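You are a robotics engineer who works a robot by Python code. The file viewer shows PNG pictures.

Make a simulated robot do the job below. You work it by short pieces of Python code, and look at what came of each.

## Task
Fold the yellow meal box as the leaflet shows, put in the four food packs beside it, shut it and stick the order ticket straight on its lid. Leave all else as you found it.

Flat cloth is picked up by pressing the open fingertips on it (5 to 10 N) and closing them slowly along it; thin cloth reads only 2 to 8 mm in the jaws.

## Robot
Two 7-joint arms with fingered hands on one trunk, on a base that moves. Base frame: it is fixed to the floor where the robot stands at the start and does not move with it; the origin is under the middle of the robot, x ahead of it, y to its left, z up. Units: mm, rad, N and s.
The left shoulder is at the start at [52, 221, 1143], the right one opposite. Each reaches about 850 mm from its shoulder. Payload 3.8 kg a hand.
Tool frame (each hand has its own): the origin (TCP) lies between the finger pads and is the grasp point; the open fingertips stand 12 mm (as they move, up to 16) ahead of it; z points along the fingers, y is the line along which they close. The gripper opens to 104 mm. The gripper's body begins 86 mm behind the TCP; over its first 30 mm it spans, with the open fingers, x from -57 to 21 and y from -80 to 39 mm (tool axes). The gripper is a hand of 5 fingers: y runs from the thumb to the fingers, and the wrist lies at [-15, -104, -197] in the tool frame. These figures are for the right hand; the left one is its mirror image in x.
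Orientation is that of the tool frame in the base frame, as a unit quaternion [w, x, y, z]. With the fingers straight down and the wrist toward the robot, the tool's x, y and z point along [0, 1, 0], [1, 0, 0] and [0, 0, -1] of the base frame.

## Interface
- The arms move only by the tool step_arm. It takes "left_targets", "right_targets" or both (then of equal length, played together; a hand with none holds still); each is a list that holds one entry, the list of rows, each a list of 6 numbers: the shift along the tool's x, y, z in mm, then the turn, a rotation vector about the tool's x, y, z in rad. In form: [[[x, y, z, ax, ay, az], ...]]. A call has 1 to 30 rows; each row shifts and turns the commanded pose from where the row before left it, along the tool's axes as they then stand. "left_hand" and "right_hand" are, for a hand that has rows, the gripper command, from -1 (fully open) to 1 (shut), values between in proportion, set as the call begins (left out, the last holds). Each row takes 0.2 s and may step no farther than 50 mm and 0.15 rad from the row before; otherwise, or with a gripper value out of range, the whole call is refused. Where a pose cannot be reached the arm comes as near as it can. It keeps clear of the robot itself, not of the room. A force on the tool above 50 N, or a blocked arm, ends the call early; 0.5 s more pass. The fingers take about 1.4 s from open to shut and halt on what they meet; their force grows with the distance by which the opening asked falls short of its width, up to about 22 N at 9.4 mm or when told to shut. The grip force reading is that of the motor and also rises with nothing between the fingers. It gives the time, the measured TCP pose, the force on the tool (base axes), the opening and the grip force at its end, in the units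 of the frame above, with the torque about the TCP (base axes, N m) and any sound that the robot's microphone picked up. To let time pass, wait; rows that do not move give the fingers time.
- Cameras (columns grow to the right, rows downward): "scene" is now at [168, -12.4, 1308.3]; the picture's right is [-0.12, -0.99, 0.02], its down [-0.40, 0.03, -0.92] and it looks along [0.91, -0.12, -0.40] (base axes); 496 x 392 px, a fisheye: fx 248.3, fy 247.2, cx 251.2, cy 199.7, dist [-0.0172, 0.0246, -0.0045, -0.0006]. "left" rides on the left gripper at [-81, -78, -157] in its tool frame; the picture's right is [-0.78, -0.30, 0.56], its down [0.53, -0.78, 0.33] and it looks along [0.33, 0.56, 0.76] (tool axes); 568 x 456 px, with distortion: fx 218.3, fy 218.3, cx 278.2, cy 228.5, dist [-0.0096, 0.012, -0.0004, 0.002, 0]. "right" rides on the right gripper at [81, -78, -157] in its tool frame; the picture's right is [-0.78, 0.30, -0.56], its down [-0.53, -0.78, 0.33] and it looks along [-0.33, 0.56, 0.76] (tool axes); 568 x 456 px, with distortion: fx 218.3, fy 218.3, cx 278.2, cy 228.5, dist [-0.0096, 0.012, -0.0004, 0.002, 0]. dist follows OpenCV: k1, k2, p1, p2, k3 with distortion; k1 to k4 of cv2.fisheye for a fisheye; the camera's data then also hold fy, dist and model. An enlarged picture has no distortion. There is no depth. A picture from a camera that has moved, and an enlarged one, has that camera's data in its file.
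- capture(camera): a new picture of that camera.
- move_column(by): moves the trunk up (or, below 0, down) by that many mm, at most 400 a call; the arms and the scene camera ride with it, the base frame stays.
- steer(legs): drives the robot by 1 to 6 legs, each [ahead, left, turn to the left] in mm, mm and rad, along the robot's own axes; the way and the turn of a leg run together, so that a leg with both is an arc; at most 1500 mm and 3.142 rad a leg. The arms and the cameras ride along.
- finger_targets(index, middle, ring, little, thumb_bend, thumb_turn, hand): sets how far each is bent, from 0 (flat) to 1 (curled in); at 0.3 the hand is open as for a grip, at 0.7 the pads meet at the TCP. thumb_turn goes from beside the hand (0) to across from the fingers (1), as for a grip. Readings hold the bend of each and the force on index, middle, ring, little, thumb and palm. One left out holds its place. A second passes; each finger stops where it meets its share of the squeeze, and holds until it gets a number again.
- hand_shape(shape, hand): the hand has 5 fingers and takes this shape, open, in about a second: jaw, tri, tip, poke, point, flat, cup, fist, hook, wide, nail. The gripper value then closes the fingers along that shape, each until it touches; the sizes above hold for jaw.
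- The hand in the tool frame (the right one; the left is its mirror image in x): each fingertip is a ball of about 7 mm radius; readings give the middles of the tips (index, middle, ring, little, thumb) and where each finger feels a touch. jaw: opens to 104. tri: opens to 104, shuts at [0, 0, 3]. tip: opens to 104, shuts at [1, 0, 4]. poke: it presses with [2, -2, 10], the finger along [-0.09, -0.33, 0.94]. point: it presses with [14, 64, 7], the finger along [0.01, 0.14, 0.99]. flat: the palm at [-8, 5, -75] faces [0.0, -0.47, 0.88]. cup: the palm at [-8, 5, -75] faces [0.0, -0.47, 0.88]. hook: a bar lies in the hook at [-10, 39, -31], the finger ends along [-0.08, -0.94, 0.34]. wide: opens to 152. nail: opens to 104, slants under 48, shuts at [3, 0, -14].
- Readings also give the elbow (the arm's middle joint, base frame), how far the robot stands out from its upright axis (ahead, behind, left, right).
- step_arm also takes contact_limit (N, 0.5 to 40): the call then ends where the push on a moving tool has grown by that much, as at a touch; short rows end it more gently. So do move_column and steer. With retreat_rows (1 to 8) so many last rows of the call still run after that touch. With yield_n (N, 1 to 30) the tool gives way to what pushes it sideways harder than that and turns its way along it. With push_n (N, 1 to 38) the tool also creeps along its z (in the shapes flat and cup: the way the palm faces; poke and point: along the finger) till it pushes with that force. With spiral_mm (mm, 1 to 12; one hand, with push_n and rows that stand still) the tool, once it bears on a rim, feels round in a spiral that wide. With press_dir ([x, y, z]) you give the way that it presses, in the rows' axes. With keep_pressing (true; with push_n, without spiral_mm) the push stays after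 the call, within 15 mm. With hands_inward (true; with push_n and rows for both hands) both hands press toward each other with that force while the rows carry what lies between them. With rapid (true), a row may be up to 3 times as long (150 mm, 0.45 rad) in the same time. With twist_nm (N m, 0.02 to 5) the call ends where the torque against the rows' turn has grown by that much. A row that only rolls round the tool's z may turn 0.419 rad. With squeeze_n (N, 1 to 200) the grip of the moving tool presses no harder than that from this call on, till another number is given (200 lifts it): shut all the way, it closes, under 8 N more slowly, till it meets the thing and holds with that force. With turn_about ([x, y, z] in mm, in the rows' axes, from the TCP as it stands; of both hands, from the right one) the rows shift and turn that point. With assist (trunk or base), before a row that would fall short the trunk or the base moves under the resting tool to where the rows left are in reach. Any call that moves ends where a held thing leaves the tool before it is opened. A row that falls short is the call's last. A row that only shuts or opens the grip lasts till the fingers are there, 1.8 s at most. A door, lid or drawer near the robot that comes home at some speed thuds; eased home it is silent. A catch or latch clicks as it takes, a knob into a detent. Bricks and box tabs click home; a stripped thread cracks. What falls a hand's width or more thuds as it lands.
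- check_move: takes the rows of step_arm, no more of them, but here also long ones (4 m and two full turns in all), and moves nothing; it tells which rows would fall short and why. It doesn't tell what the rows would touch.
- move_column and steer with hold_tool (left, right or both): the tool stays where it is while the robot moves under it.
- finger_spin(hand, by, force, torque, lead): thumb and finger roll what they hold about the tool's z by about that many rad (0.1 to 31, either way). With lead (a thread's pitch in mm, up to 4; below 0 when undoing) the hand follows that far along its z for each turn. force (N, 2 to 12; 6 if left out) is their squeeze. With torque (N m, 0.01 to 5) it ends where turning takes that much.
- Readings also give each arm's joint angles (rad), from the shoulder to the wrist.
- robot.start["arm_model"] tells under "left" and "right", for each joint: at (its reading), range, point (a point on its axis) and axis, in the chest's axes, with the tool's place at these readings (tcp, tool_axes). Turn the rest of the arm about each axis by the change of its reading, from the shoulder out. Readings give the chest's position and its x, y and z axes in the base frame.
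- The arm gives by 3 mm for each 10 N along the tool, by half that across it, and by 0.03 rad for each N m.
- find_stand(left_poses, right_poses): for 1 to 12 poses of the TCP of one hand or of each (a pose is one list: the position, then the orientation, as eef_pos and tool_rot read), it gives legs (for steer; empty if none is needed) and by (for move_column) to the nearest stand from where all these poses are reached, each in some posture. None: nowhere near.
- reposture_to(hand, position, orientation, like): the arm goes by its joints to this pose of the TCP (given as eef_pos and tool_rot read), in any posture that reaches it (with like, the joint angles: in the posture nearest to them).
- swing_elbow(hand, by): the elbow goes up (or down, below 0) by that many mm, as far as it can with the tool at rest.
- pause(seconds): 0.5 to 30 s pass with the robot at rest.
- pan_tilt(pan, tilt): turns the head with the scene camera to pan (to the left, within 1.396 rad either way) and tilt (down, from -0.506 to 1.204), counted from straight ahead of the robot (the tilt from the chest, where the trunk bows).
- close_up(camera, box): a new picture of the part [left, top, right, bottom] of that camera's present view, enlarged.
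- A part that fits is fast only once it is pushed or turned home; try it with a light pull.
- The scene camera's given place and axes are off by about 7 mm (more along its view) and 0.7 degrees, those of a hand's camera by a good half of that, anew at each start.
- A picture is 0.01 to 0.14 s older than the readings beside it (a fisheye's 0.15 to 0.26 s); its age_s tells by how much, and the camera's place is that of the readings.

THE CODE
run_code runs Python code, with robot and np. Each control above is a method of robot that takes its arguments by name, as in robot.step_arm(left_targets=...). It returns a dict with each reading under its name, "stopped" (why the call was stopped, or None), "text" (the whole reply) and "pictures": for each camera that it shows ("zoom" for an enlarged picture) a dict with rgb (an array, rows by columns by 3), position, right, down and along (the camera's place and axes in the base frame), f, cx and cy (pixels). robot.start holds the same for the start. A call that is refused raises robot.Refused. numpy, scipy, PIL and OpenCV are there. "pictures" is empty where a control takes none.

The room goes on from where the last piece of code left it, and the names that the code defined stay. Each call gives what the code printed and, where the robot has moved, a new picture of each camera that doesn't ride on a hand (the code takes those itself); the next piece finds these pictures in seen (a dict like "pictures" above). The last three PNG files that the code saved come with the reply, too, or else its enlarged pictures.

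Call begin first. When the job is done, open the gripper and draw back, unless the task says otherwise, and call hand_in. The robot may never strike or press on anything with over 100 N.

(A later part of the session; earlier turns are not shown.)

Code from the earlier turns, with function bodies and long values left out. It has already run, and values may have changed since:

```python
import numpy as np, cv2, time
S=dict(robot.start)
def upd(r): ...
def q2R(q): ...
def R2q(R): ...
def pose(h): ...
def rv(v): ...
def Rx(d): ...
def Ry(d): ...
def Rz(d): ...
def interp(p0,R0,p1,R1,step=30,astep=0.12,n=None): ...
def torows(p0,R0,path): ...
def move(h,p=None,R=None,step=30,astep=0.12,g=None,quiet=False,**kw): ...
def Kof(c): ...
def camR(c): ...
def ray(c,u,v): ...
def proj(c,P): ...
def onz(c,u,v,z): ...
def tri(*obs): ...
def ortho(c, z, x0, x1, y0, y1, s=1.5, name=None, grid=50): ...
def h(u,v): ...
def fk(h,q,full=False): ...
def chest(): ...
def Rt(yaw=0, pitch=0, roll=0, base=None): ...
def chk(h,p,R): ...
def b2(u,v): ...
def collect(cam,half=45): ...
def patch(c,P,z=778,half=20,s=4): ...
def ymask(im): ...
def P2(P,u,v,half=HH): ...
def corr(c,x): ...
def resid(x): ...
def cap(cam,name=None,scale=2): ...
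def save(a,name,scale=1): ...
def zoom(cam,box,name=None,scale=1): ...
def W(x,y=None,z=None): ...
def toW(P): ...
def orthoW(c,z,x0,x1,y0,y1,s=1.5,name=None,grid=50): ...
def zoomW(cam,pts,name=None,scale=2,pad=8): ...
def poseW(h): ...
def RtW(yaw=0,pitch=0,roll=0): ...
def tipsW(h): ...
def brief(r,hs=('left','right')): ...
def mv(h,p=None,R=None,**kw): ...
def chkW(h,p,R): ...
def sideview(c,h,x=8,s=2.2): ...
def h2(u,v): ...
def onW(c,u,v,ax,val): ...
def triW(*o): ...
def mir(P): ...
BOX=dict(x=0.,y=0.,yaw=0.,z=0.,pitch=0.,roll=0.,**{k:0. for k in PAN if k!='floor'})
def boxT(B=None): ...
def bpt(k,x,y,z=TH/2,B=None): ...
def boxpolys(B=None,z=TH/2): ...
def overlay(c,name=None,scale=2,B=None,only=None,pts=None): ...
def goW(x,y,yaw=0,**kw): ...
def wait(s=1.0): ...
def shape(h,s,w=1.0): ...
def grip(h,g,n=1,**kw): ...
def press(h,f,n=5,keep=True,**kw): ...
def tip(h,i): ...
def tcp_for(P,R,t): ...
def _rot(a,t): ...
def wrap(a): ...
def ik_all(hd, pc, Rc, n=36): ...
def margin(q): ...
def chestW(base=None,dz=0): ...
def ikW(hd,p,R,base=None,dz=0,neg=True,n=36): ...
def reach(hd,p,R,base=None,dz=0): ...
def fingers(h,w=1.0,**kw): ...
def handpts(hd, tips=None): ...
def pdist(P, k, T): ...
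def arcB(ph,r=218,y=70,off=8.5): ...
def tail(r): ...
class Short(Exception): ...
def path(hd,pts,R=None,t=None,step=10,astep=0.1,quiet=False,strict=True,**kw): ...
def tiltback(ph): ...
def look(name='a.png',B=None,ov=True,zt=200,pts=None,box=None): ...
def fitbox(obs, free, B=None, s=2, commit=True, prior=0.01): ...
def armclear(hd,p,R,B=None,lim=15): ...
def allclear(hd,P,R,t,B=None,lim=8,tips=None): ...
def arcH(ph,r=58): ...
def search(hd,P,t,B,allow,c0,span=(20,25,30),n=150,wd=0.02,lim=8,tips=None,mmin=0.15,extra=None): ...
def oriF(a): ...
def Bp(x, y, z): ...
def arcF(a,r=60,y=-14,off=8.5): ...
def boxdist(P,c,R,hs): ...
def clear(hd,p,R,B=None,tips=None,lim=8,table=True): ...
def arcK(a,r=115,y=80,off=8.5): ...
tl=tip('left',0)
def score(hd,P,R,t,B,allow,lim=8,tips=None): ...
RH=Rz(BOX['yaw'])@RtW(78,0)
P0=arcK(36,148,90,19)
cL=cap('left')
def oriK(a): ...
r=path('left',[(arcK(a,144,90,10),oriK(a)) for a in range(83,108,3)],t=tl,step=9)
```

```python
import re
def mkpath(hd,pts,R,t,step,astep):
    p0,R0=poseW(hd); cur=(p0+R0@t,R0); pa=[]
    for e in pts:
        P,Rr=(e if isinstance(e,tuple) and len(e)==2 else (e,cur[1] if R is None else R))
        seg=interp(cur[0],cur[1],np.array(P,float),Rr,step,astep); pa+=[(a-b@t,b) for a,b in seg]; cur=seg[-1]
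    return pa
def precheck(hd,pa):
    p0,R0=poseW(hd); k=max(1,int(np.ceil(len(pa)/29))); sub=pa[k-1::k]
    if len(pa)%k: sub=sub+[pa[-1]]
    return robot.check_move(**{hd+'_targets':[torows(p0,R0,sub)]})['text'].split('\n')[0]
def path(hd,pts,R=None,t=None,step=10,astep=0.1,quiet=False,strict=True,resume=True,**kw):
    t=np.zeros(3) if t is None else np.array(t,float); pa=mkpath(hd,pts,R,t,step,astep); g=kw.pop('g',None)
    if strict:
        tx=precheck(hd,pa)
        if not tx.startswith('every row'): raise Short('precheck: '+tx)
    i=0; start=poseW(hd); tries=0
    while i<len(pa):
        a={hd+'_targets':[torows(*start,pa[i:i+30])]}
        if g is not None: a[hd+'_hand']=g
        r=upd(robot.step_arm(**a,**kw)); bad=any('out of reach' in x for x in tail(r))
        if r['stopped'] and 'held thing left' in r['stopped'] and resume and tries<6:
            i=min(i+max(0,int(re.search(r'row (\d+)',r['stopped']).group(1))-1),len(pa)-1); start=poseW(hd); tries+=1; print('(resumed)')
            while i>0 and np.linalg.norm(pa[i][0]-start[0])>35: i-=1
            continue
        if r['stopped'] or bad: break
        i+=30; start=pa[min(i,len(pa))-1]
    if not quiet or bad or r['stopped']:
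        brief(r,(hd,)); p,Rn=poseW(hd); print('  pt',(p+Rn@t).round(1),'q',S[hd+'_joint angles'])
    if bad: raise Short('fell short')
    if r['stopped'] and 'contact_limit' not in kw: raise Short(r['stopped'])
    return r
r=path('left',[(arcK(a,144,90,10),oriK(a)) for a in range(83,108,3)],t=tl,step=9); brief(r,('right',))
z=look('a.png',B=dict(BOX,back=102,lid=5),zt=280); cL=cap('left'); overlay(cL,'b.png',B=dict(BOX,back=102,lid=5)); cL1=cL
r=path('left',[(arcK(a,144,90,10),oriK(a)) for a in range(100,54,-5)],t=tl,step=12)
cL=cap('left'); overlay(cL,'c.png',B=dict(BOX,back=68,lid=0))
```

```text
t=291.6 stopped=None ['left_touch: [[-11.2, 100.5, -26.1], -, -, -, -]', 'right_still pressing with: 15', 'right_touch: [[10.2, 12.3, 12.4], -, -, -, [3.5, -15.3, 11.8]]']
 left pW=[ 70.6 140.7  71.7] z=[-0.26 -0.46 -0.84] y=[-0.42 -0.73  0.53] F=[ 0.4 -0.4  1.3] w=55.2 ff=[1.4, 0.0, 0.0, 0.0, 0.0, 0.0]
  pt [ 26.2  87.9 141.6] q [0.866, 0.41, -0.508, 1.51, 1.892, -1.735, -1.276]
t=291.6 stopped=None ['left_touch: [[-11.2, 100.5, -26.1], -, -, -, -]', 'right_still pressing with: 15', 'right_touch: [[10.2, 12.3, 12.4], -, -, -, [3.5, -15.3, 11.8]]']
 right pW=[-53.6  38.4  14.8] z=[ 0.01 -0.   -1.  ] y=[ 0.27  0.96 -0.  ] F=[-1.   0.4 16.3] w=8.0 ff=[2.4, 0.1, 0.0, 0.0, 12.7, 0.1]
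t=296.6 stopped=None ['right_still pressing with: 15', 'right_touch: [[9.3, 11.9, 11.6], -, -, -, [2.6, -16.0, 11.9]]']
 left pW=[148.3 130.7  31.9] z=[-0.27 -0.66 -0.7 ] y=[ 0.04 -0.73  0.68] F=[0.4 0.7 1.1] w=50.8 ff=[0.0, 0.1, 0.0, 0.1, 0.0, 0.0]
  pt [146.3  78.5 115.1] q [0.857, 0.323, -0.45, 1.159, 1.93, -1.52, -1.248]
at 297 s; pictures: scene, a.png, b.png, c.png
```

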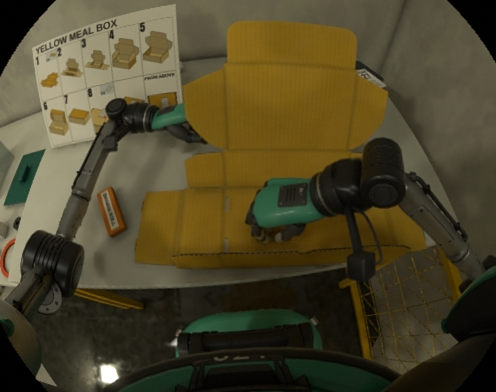

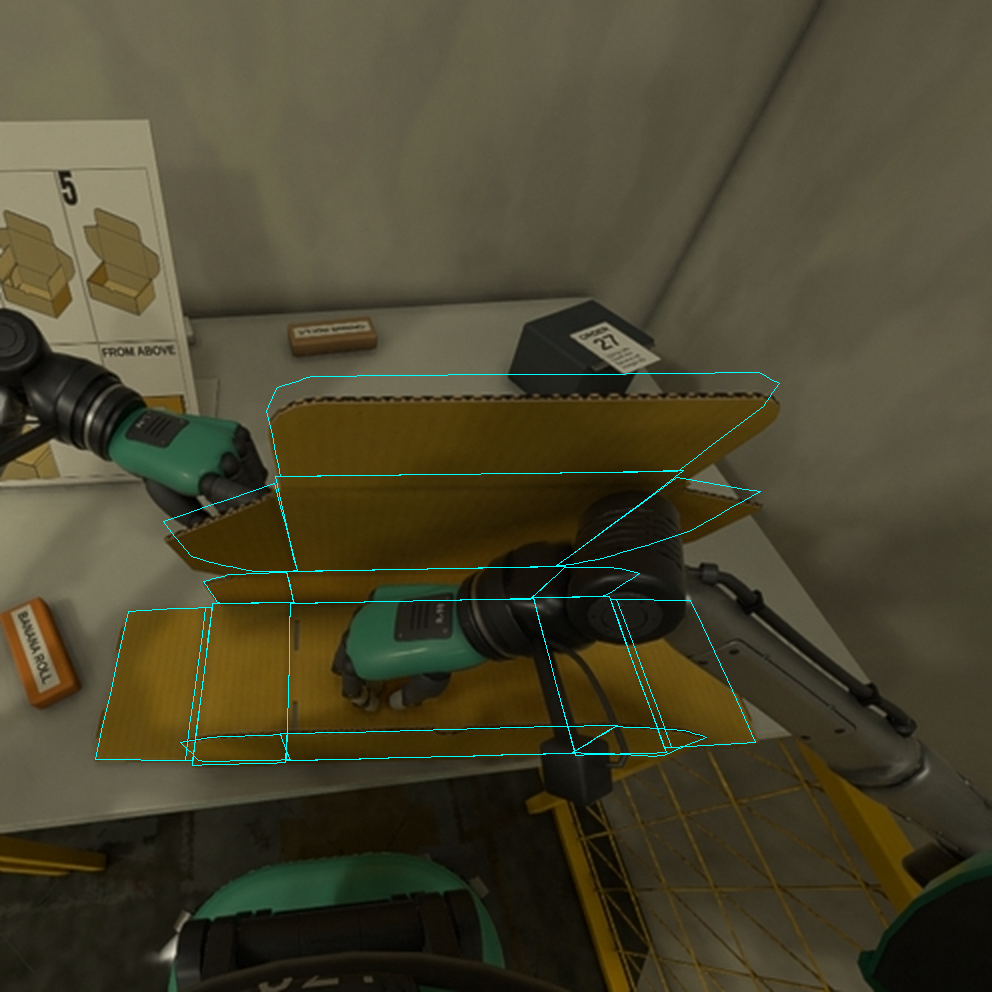

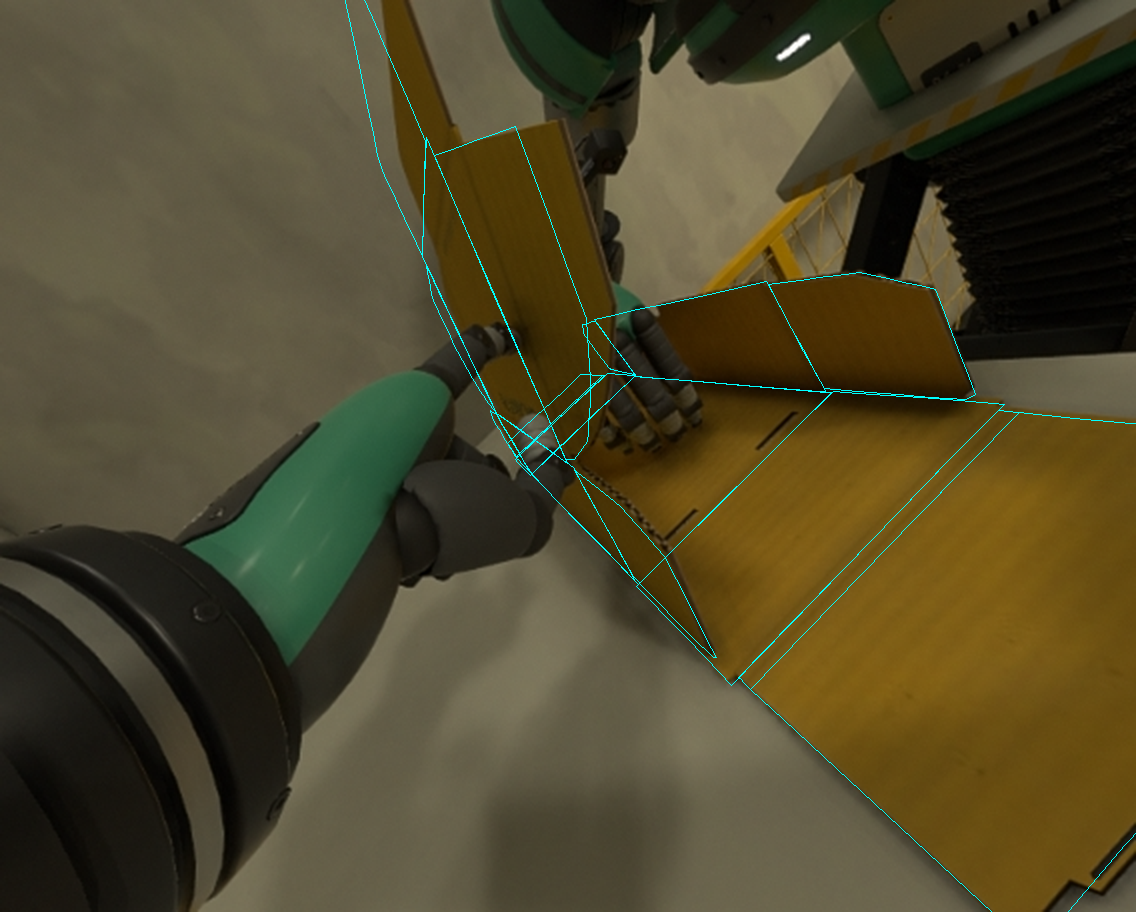

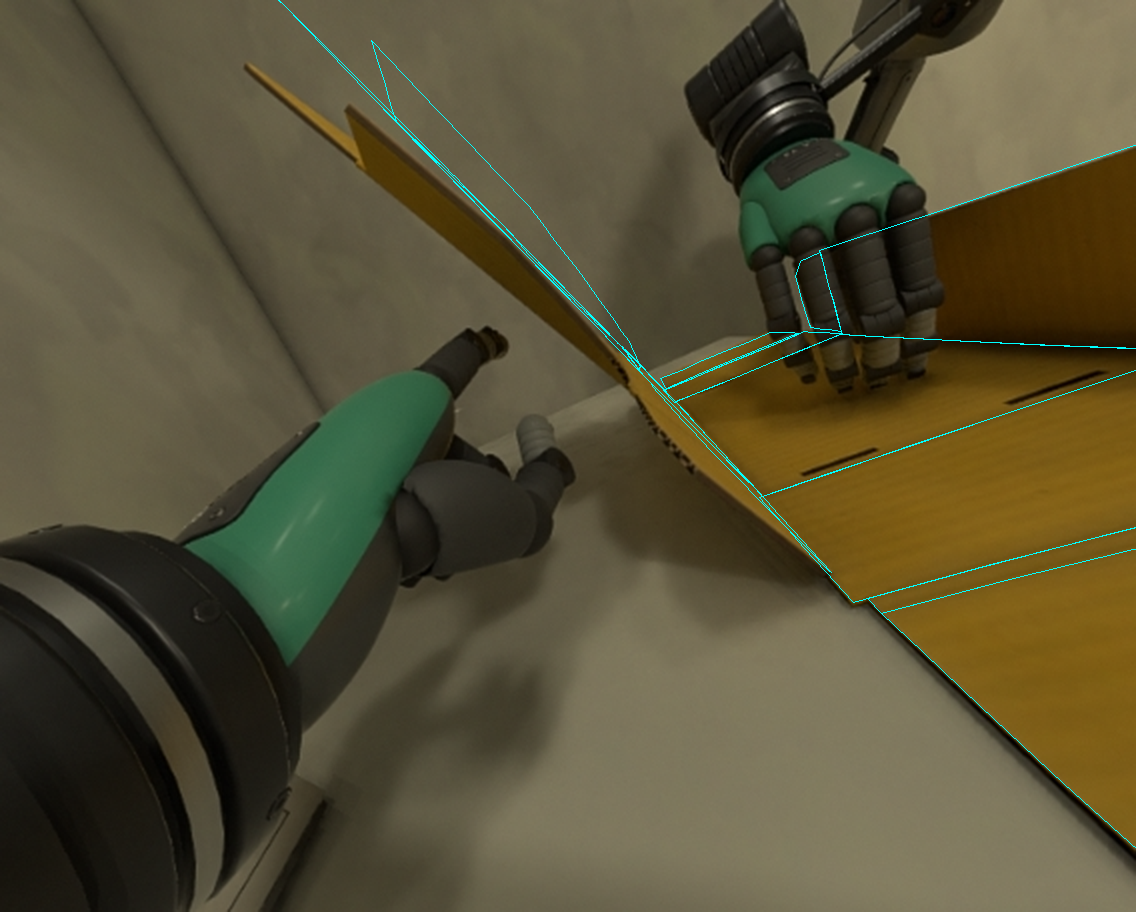

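```python
print('tray',[onW(cL1,*h2(777,190),1,y) for y in (50,0,-50)])
BOX.update(back=62,lid=0)
r=path('right',[poseW('right')[0]+[0,0,20]],step=4,quiet=True)
r=path('right',[Bp(-30,20,115)],step=12)
goW(-455,100,-15,hold_tool='both'); brief(S)
shape('right','jaw',0.5); fingers('right',index=0.47,middle=0.48,ring=0.48,little=0.45,thumb_bend=0.1,thumb_turn=1.0,w=1.5)
tr=tip('right',1); RH=Rz(BOX['yaw'])@RtW(3,0)
for P in (Bp(-38,50,110),Bp(-38,50,10)):
    p=tcp_for(P,RH,tr); print(p,reach('right',p,RH),chkW('right',p,RH)[:200].split('\n')[0])
for a,l in((62,0),(120,8),(132,10),(138,10)): print(a,allclear('right',Bp(-38,50,10),RH,tr,dict(BOX,back=a,lid=l),lim=12))
z=look('a.png',zt=280)
```

```text
tray [array([-209.822,   50.   ,   88.933]), array([-263.979,    0.   ,   74.659]), array([-318.135,  -50.   ,   60.385])]
Traceback (most recent call last):
  File "code67", line 5, in <module>
    r=path('right',[Bp(-30,20,115)],step=12)
  File "code66", line 17, in path
    if not tx.startswith('every row'): raise Short('precheck: '+tx)
                                       ^^^^^^^^^^^^^^^^^^^^^^^^^^^^
Short: precheck: right hand would fall short: row 1, 2, 3, 5, 7 (row 1: joint 4 at its end (1 is at the shoulder); short by 12.0 mm and 0.0 rad; the last pose is in reach with the trunk moved by 50.0 mm; with assist the robot looks for a place from which the rows are in reach)
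at 298 s; pictures: scene
```

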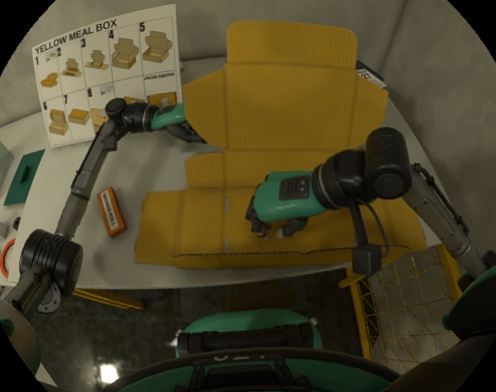

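```python
goW(-455,100,-15,hold_tool='both'); brief(S); print(S['left_joint angles'],S['right_joint angles'],toW(S['right_elbow']))
r=path('right',[Bp(-30,20,115)],step=12)
shape('right','jaw',0.5); fingers('right',index=0.47,middle=0.48,ring=0.48,little=0.45,thumb_bend=0.1,thumb_turn=1.0,w=1.5)
tr=tip('right',1); RH=Rz(BOX['yaw'])@RtW(3,0)
for P in (Bp(-38,50,110),Bp(-38,50,10)):
    p=tcp_for(P,RH,tr); print(p,reach('right',p,RH),chkW('right',p,RH)[:200].split('\n')[0])
for a,l in((62,0),(120,8),(132,10),(138,10)): print(a,allclear('right',Bp(-38,50,10),RH,tr,dict(BOX,back=a,lid=l),lim=12))
upd(robot.pan_tilt(pan=0.1,tilt=0.7))
z=look('a.png',zt=280)
```

```text
base [-372.6  100.4] -0.4 None ['cut short: leg 1']
t=299.2 stopped=None ['left_mean force: [-0.28, 0.03, 0.3]', 'right_mean force: [-0.43, 0.07, -0.15]']
 left pW=[149.9 130.9  30.9] z=[-0.27 -0.66 -0.7 ] y=[ 0.04 -0.73  0.68] F=[-0.8  0.2 -0.3] w=50.8 ff=[0.1, 0.0, 0.0, 0.0, 0.1, 0.0]
 right pW=[-52.7  38.5  28.2] z=[-0. -0. -1.] y=[ 0.27  0.96 -0.  ] F=[-0.1 -0.2 -0.4] w=8.0 ff=[0.1, 0.0, 0.0, 0.0, 0.1, 0.0]
[0.857, 0.323, -0.45, 1.159, 1.93, -1.522, -1.248] [0.41, 0.808, -0.517, 2.51, 1.056, -1.398, -0.211] [-233.641 -319.5     98.9  ]
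Traceback (most recent call last):
  File "code68", line 3, in <module>
    r=path('right',[Bp(-30,20,115)],step=12)
  File "code66", line 17, in path
    if not tx.startswith('every row'): raise Short('precheck: '+tx)
                                       ^^^^^^^^^^^^^^^^^^^^^^^^^^^^
Short: precheck: right hand would fall short: row 1, 3, 5, 7 (row 1: joint 4 at its end (1 is at the shoulder); short by 7.0 mm and 0.0 rad; the last pose is in reach with the trunk moved by 50.0 mm; with assist the robot looks for a place from which the rows are in reach)
at 299 s; pictures: scene
```

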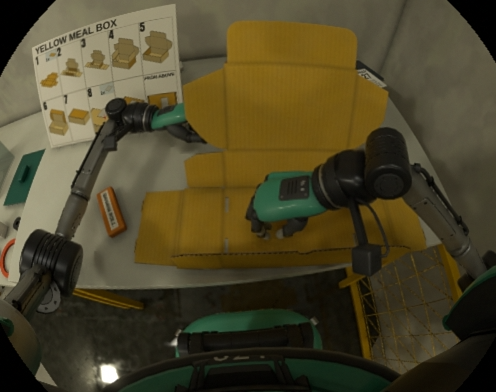

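```python
r=upd(robot.move_column(by=35,hold_tool='both')); print(tail(r),S['chest position'],S['right_joint angles'],S['left_joint angles'])
r=upd(robot.steer(legs=[[0,0,-0.255]],hold_tool='both')); print(tail(r),S['robot x, y, heading'],S['right_joint angles'],S['left_joint angles'])
goW(-450,100,-15,hold_tool='both'); brief(S); print(S['left_joint angles'],S['right_joint angles'],toW(S['right_elbow']))
```

```text
[] [355.9, 35.2, 1126.4] [0.328, 0.815, -0.571, 2.419, 1.005, -1.3, -0.29] [0.86, 0.271, -0.475, 0.953, 1.918, -1.55, -1.388]
[] [336.1, 42.2, -0.415] [0.571, 0.527, -0.813, 2.213, 0.998, -1.424, -0.414] [0.545, 0.559, -0.244, 1.279, 2.026, -1.464, -1.328]
base [-454.2   99.6] -14.7 None []
t=306.1 stopped=None ['left_mean force: [-0.01, -0.09, -0.2]', 'right_mean force: [-0.31, -0.24, 0.01]']
 left pW=[149.7 130.6  32.2] z=[-0.27 -0.66 -0.7 ] y=[ 0.04 -0.73  0.68] F=[ 0.1 -0.8  0. ] w=50.8 ff=[0.0, 0.0, 0.0, 0.0, 0.1, 0.0]
 right pW=[-52.2  37.8  26.9] z=[-0.01 -0.   -1.  ] y=[ 0.28  0.96 -0.01] F=[-0.1 -0.4  1.3] w=8.0 ff=[0.1, 0.0, 0.0, 0.0, 0.0, 0.1]
[0.937, 0.436, -0.321, 0.682, 1.95, -1.635, -1.504] [0.735, 0.372, -0.822, 1.915, 1.045, -1.426, -0.515] [-308.751 -256.047  118.1  ]
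at 306 s; pictures: scene
```

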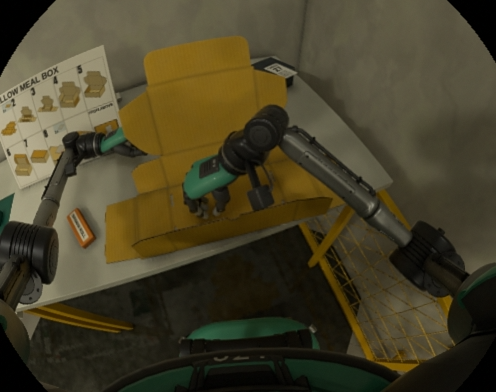

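```python
r=path('right',[Bp(-30,30,115)],step=12,quiet=True)
shape('right','jaw',0.5); fingers('right',index=0.47,middle=0.48,ring=0.48,little=0.45,thumb_bend=0.1,thumb_turn=1.0,w=1.5)
tr=tip('right',1); RH=Rz(BOX['yaw'])@RtW(3,0)
for P in (Bp(-38,50,110),Bp(-38,50,10)):
    p=tcp_for(P,RH,tr); print(p,reach('right',p,RH),chkW('right',p,RH)[:200].split('\n')[0])
for a,l in((62,0),(120,8),(132,10),(138,10)): print(a,allclear('right',Bp(-38,50,10),RH,tr,dict(BOX,back=a,lid=l),lim=12))
upd(robot.pan_tilt(pan=0.1,tilt=0.7))
z=look('a.png',zt=280)
```

```text
right jaw [[5.6, 58.7, 2.6], [-10.9, 58.6, 2.9], [-27.2, 59.9, -0.4], [-43.3, 53.6, -18.2], [0.7, -59.0, 0.9]]
right [0.47, 0.48, 0.48, 0.46, 0.01, 0.96] [[6.2, 37.2, 4.9], [-10.4, 35.7, 4.6], [-27.5, 36.6, 0.3], [-42.9, 42.7, -11.6], [0.4, -75.4, -4.7]]
[-96.722  64.372 114.6  ] D=309 wrist=[-201.   51.  312.] m=0.21 q=[ 2.71 -0.04 -2.21  2.3   1.25 -0.76  2.2 ] el=[-266. -142.  571.] every row is in reach
[-96.722  64.372  14.6  ] D=334 wrist=[-201.   51.  212.] m=0.31 q=[ 2.11  0.05 -2.23  2.21  0.81 -1.14  2.21] el=[-176. -194.  429.] every row is in reach
62 {'floor/f0d': 0, 'floor/f1d': 0, 'floor/f2d': 4, 'table/f0d': 3, 'table/f1d': 3, 'table/f2d': 7}
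120 {'floor/f0d': 0, 'floor/f1d': 0, 'floor/f2d': 4, 'table/f0d': 3, 'table/f1d': 3, 'table/f2d': 7}
132 {'floor/f0d': 0, 'floor/f1d': 0, 'floor/f2d': 4, 'lid/f0p': 7, 'lid/palm': -1, 'lid/f1p': 1, 'lid/f2p': 4, 'lid/f3p': 7, 'lid/wrist': -5, 'tuck/palm': 6, 'tuck/wrist': -26, 'tuck/cam': 4, 'table/f0d': 3, 'table/f1d': 3, 'table/f2d': 7, 'tuck/arm': -14}
138 {'floor/f0d': 0, 'floor/f1d': 0, 'floor/f2d': 4, 'lid/f0p': -9, 'lid/palm': -16, 'lid/f1p': -8, 'lid/f2p': -11, 'lid/f2d': 12, 'lid/f3p': -9, 'lid/thp': 3, 'lid/wrist': -15, 'tuck/palm': -16, 'tuck/wrist': -32, 'tuck/cam': -1, 'table/f0d': 3, 'table/f1d': 3, 'table/f2d': 7, 'tuck/arm': -5}
at 314 s; pictures: scene, a.png
```

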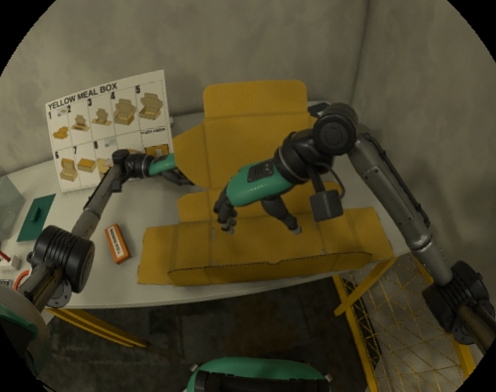

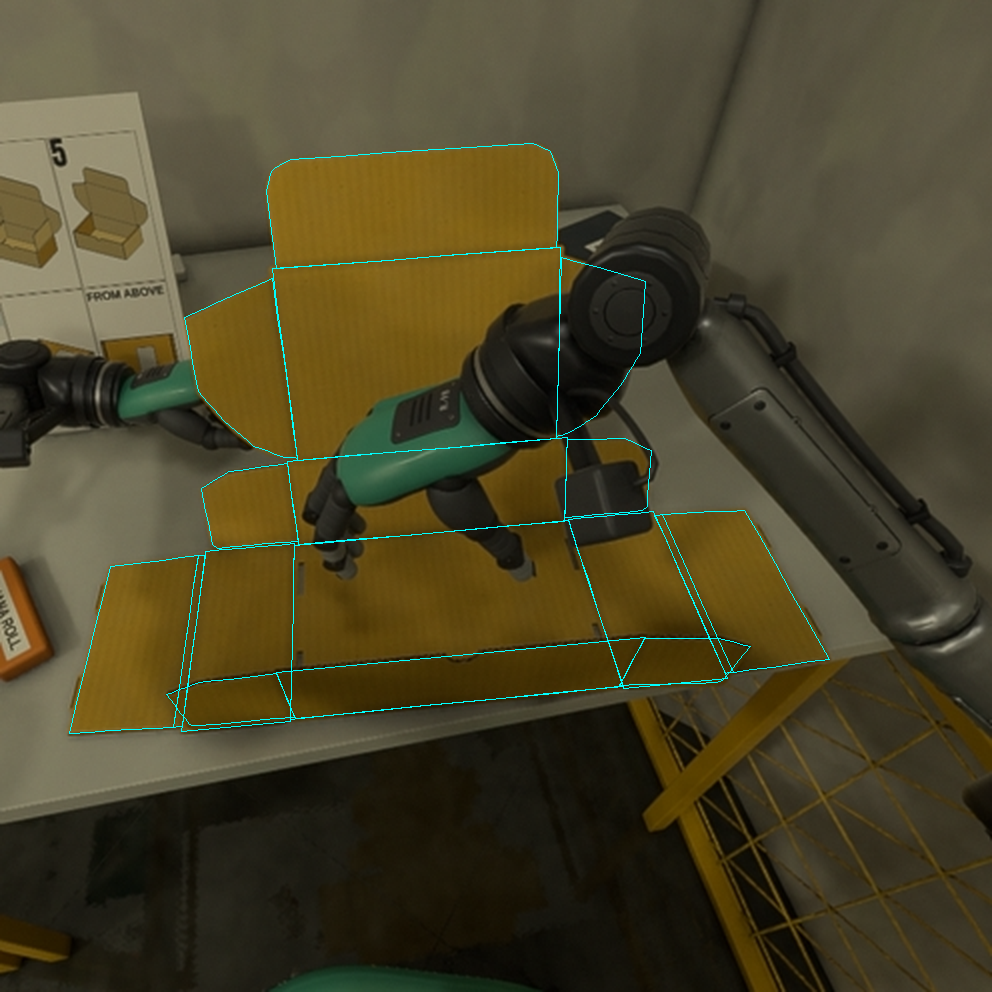

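```python
RH=Rz(BOX['yaw'])@RtW(0,3); PH=Bp(-51,55,10.5)
for a,l in((62,0),(125,3),(132,3),(136,3)): print(a,allclear('right',PH,RH,tr,dict(BOX,back=a,lid=l),lim=10))
r=path('right',[(PH+[0,0,100],RH)],t=tr,step=15,astep=0.1)
r=path('right',[(PH+[0,0,8],RH)],t=tr,step=8,contact_limit=4)
r=press('right',14,n=8); print(tipsW('right'))
c=(-104,44,-10); plan=[]
for a in (60,75,90,105,120,135):
    B=dict(BOX,back=a,lid=2); P=arcK(a,104,85,8.5); b=search('left',P,tl,B,['lid/f0'],c,span=(15,15,25),lim=10,wd=0.01,mmin=0.25); c=b[1]; plan.append((a,*c))
    R=RtW(*c); print(a,P.round(),b[1:],reach('left',tcp_for(P,R,tl),R))
z=look('a.png',zt=280)
```

```text
62 {'floor/f0d': 0, 'floor/f1d': 0, 'floor/f2d': 5, 'front/palm': 5, 'front/f3p': 2, 'table/f0d': 3, 'table/f1d': 4, 'table/f2d': 8}
125 {'floor/f0d': 0, 'floor/f1d': 0, 'floor/f2d': 5, 'front/palm': 5, 'front/f3p': 2, 'table/f0d': 3, 'table/f1d': 4, 'table/f2d': 8}
132 {'floor/f0d': 0, 'floor/f1d': 0, 'floor/f2d': 5, 'front/palm': 5, 'front/f3p': 2, 'table/f0d': 3, 'table/f1d': 4, 'table/f2d': 8}
136 {'floor/f0d': 0, 'floor/f1d': 0, 'floor/f2d': 5, 'front/palm': 5, 'front/f3p': 2, 'lid/palm': 8, 'tuck/wrist': 2, 'table/f0d': 3, 'table/f1d': 4, 'table/f2d': 8, 'tuck/arm': 11}
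t=317.4 stopped=None []
 right pW=[-108.1   71.4  113.3] z=[ 0.06 -0.   -1.  ] y=[ 1.   -0.07  0.06] F=[ 0.3 -0.5 -0.6] w=97.5 ff=[0.0, 0.0, 0.0, 0.0, 0.1, 0.0]
  pt [-73.1  58.6 110.7] q [1.094, 0.26, -1.326, 2.334, 0.344, -1.988, 1.361]
t=321.5 stopped=None []
 right pW=[-110.5   71.4   19.4] z=[ 0.05 -0.01 -1.  ] y=[ 1.   -0.07  0.05] F=[-0.8 -0.4 -0.1] w=97.5 ff=[0.0, 0.0, 0.0, 0.1, 0.0, 0.1]
  pt [-75.4  58.5  16.7] q [0.988, 0.354, -1.513, 2.241, 0.157, -1.772, 1.421]
t=323.6 stopped=None ['left_mean force: [-0.1, 0.07, 0.34]', 'right_mean force: [-1.37, -1.44, 11.35]', 'right_still pressing with: 14', 'right_touch: [-, [-9.1, 35.4, 11.9], -, -, -]']
 right pW=[-109.8   73.2   12.4] z=[ 0.07 -0.   -1.  ] y=[ 0.99 -0.07  0.07] F=[-3.2 -0.7 13.9] w=98.4 ff=[0.0, 13.7, 0.1, 0.1, 0.0, 0.1]
[[ -71.893   75.8     11.43 ]
 [ -74.933   59.473   11.175]
 [ -75.333   43.157   14.72 ]
 [ -71.204   27.416   27.014]
 [-185.17    78.847   11.631]]
60 [117.  76.  87.] (array([-108.,   42.,  -25.]), {'lid/f0d': 2, 'beL/thd': 9, 'dustL/f0d': 8}, 0.27) D=620 wrist=[221. 320.  72.] m=0.27 q=[ 1.2   0.44 -1.18  0.36  2.57 -1.73 -1.58] el=[-78. 333. 210.]
75 [ 93.  77. 100.] (array([-113.,   39.,  -18.]), {'lid/f0d': 2}, 0.32) D=610 wrist=[223. 309. 101.] m=0.31 q=[ 1.18  0.54 -1.14  0.59  2.48 -1.7  -1.61] el=[-82. 362. 214.]
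90 [ 66.  79. 106.] (array([-119.,   35.,  -18.]), {'lid/f0d': 2, 'beL/thd': 10}, 0.26) D=602 wrist=[224. 293. 124.] m=0.30 q=[ 1.26  0.59 -1.31  0.7   2.53 -1.71 -1.61] el=[-77. 373. 231.]
105 [ 39.  81. 104.] (array([-126.,   32.,  -16.]), {'lid/f0d': 2}, 0.28) D=597 wrist=[223. 270. 137.] m=0.28 q=[ 1.35  0.6  -1.49  0.76  2.58 -1.73 -1.69] el=[-71. 372. 247.]
120 [13. 83. 96.] (array([-130.,   27.,  -13.]), {'lid/f0d': 2, 'beL/thd': 10}, 0.33) D=580 wrist=[210. 253. 153.] m=0.33 q=[ 1.35  0.66 -1.46  0.93  2.46 -1.68 -1.69] el=[-74. 389. 250.]
135 [-10.  85.  81.] (array([-134.,   21.,  -13.]), {'lid/f0d': 2}, 0.33) D=567 wrist=[197. 231. 164.] m=0.39 q=[ 1.46  0.68 -1.65  1.04  2.48 -1.62 -1.72] el=[-69. 392. 272.]
at 324 s; pictures: scene, a.png
```

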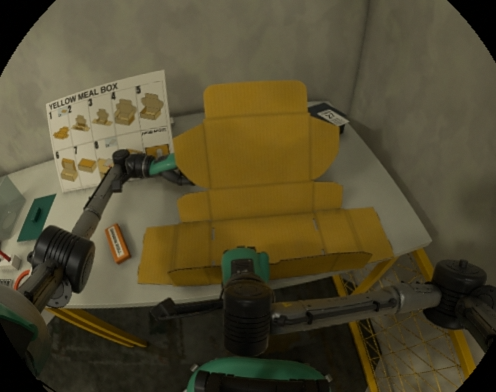

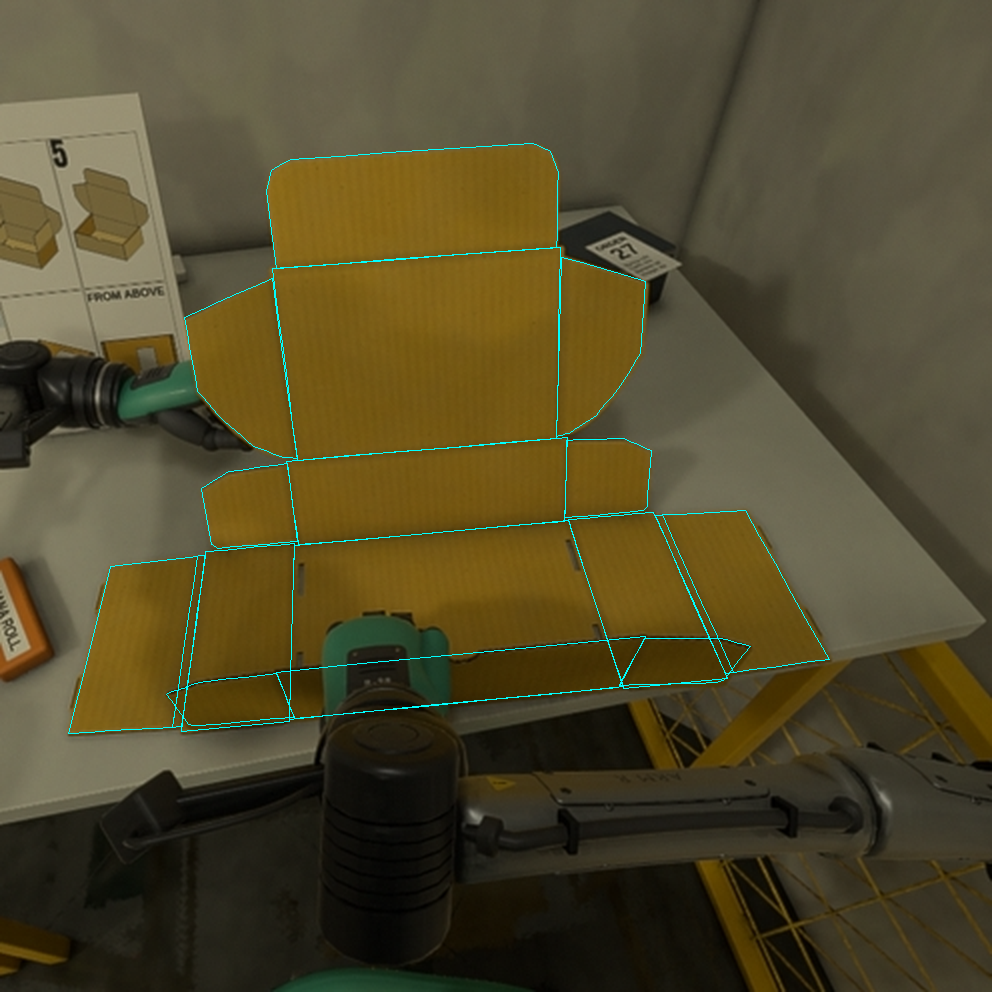

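```python
def oriK(a):
    k=[60,75,90,105,120,135]; return RtW(np.interp(a,k,[-104,-110,-116,-122,-127,-131]),np.interp(a,k,[44,40,35,30,25,19]),np.interp(a,k,[-16,-13,-11,-9,-7,-6]))
for a in (60,75,90,105,120,135):
    B=dict(BOX,back=a,lid=2); R=oriK(a); P=arcK(a,112,85); print(a,allclear('left',P,R,tl,B,lim=9),reach('left',tcp_for(P,R,tl),R)[:40])
r=path('left',[(arcK(56,125,85,10),oriK(60))]+[(arcK(a,112,85,9),oriK(a)) for a in range(60,111,5)],t=tl,step=9); brief(r,('right',))
cL=cap('left'); overlay(cL,'b.png',B=dict(BOX,back=107,lid=3))
r=path('left',[(arcK(a,112,85,9),oriK(a)) for a in range(114,133,3)],t=tl,step=8); brief(r,('right',))
cL=cap('left'); overlay(cL,'c.png',B=dict(BOX,back=130,lid=3)); z=look('a.png',B=dict(BOX,back=130,lid=3),zt=280)
```

```text
60 {'lid/f0p': 8, 'lid/f0d': 2, 'dustL/f0p': 7, 'dustL/f0d': 5} D=607 wrist=[207. 326.  74.] m=0.41 q=[ 
75 {'lid/f0d': 2} D=597 wrist=[211. 316. 107.] m=0.39 q=[ 
90 {'lid/f0d': 2} D=585 wrist=[210. 302. 136.] m=0.39 q=[ 
105 {'lid/f0d': 2} D=572 wrist=[204. 283. 158.] m=0.41 q=[ 
120 {'lid/f0d': 2} D=556 wrist=[191. 265. 173.] m=0.41 q=[ 
135 {'lid/f0d': 2} D=538 wrist=[174. 245. 183.] m=0.48 q=[ 
t=329.1 stopped=None ['left_touch: [[-14.7, 100.3, -24.7], -, -, -, -]', 'right_still pressing with: 14', 'right_touch: [[10.3, 39.6, 11.9], [-10.2, 34.8, 10.7], -, -, -]']
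 left pW=[ 71.6 140.1  45.7] z=[-0.37 -0.33 -0.87] y=[-0.43 -0.77  0.47] F=[ 1.1 -0.1  1.2] w=53.7 ff=[1.5, 0.0, 0.0, 0.0, 0.1, 0.0]
  pt [ 29.3  81.5 112.2] q [0.913, 0.504, -0.456, 1.038, 1.817, -1.88, -1.48]
t=329.1 stopped=None ['left_touch: [[-14.7, 100.3, -24.7], -, -, -, -]', 'right_still pressing with: 14', 'right_touch: [[10.3, 39.6, 11.9], [-10.2, 34.8, 10.7], -, -, -]']
 right pW=[-109.2   71.5   12.8] z=[ 0.07 -0.01 -1.  ] y=[ 0.99 -0.07  0.07] F=[-1.1 -2.4 14.1] w=97.2 ff=[0.5, 14.2, 0.0, 0.0, 0.0, 0.1]
t=331.6 stopped=None ['left_touch: [[-13.6, 97.5, -22.3], -, -, -, -]', 'right_still pressing with: 14', 'right_touch: [-, [-10.9, 34.1, 11.8], -, -, -]']
 left pW=[ 45.6 142.4  35.1] z=[-0.3  -0.2  -0.93] y=[-0.58 -0.74  0.34] F=[ 0.6 -1.   1.8] w=52.1 ff=[2.1, 0.0, 0.0, 0.0, 0.1, 0.0]
  pt [-11.6  84.3  89.8] q [0.887, 0.585, -0.576, 1.237, 1.798, -1.841, -1.492]
t=331.6 stopped=None ['left_touch: [[-13.6, 97.5, -22.3], -, -, -, -]', 'right_still pressing with: 14', 'right_touch: [-, [-10.9, 34.1, 11.8], -, -, -]']
 right pW=[-108.8   70.7   12.4] z=[ 0.08 -0.01 -1.  ] y=[ 0.99 -0.07  0.08] F=[-1.3 -2.9 14.8] w=97.9 ff=[0.1, 14.7, 0.0, 0.0, 0.0, 0.1]
at 332 s; pictures: scene, b.png, c.png, a.png
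```

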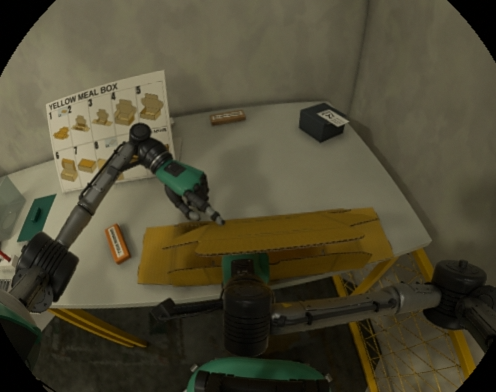

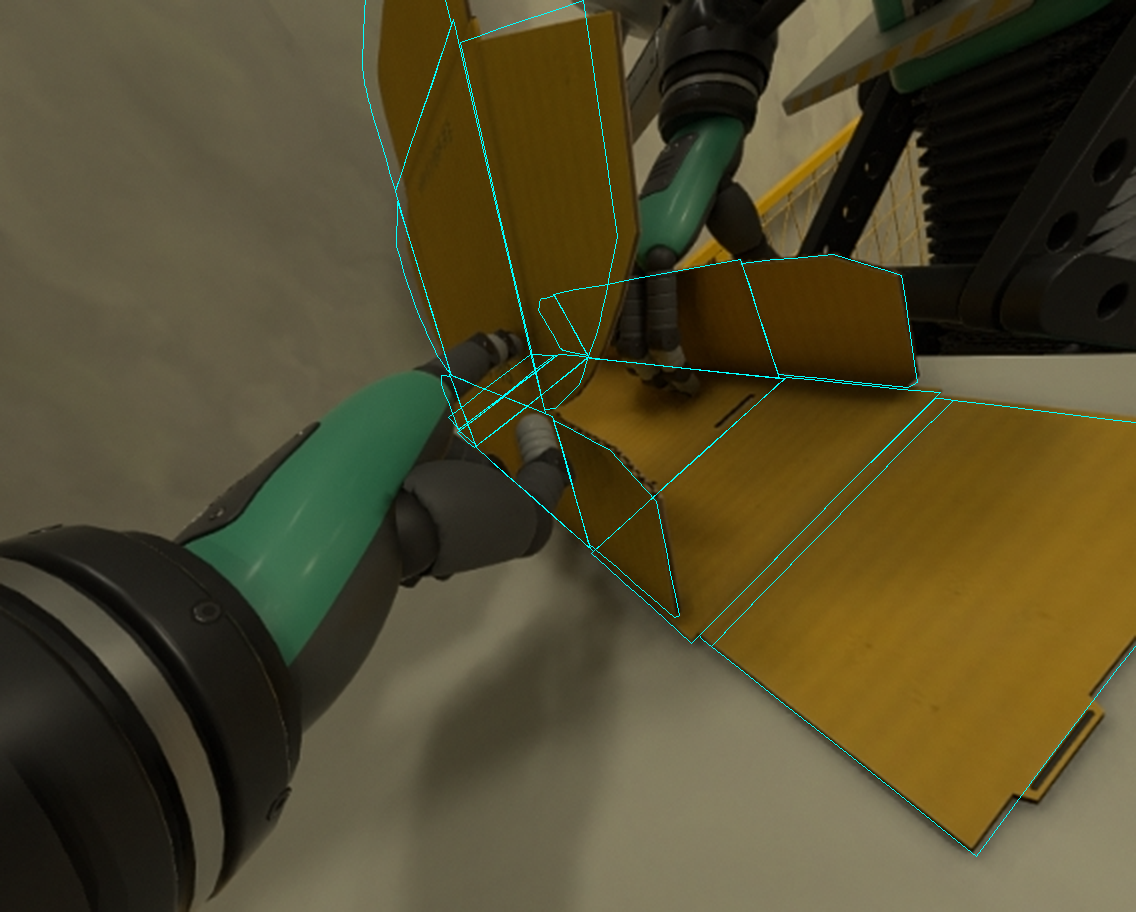

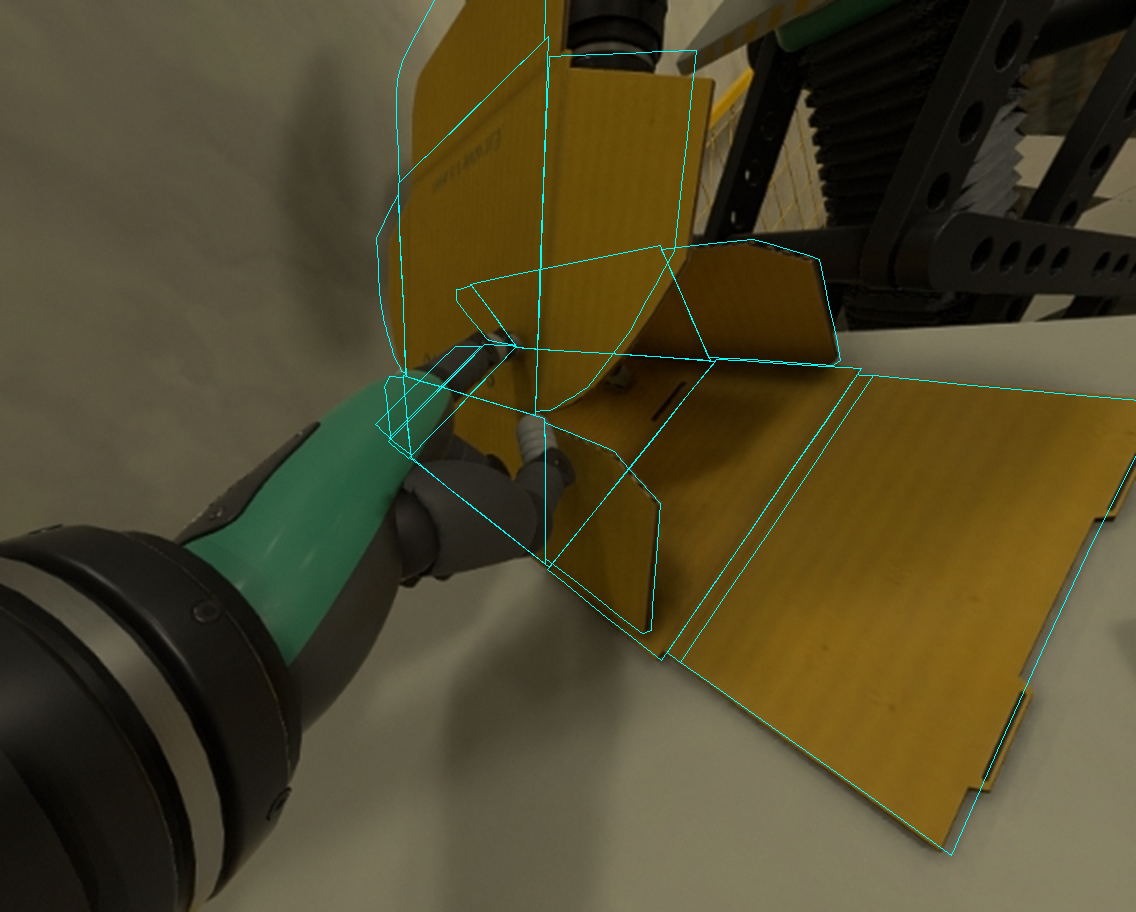

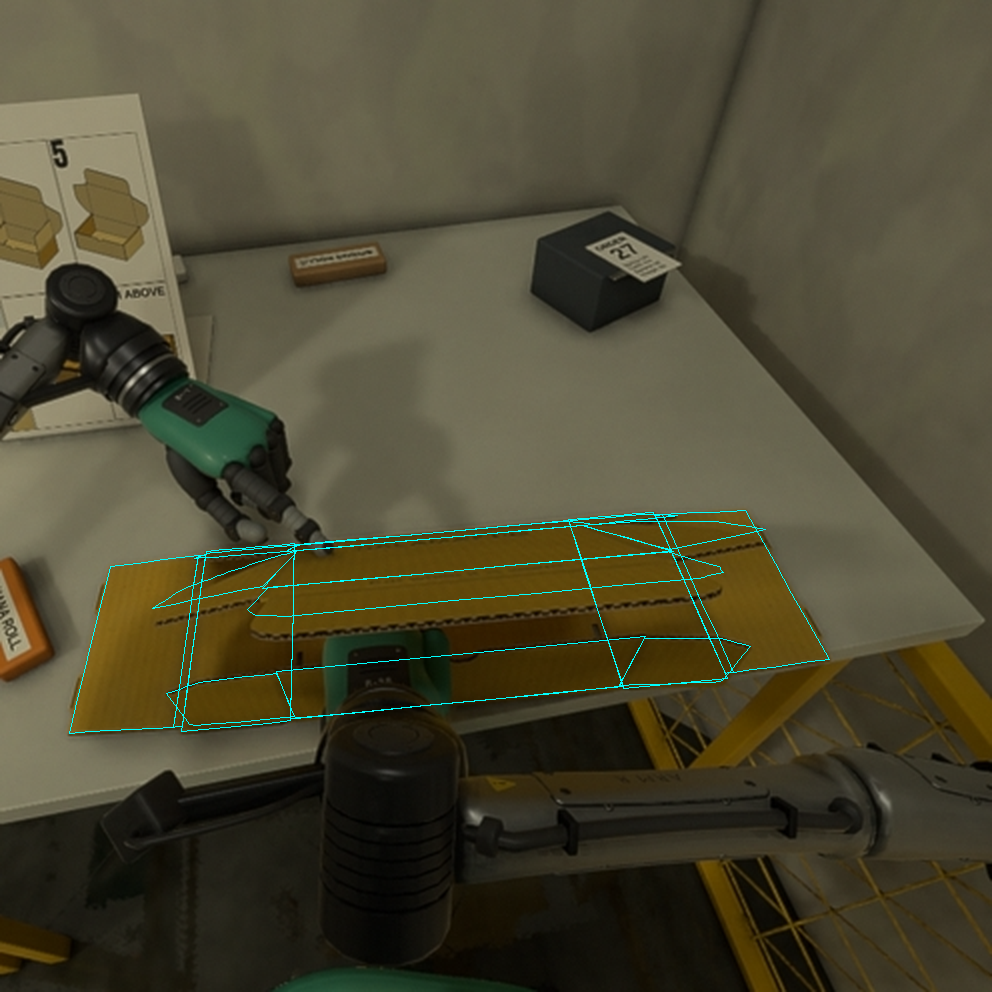

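```python
r=path('left',[(arcK(a,112,85,9),oriK(a)) for a in range(125,69,-5)],t=tl,step=10)
wait(2)
cL=cap('left'); overlay(cL,'c.png',B=dict(BOX,back=86,lid=0)); z=look('a.png',B=dict(BOX,back=86,lid=0),zt=300)
```

```text
t=335.8 stopped=None ['right_still pressing with: 14', 'right_touch: [-, [-8.9, 34.8, 10.8], -, -, -]']
 left pW=[115.7 134.5  23.6] z=[-0.38 -0.58 -0.73] y=[-0.08 -0.76  0.65] F=[ 0.2 -0.3 -0.2] w=50.5 ff=[0.0, 0.1, 0.0, 0.0, 0.0, 0.0]
  pt [105.1  79.6 104.3] q [0.949, 0.447, -0.414, 0.693, 1.951, -1.744, -1.525]
at 338 s; pictures: scene, c.png, a.png
```

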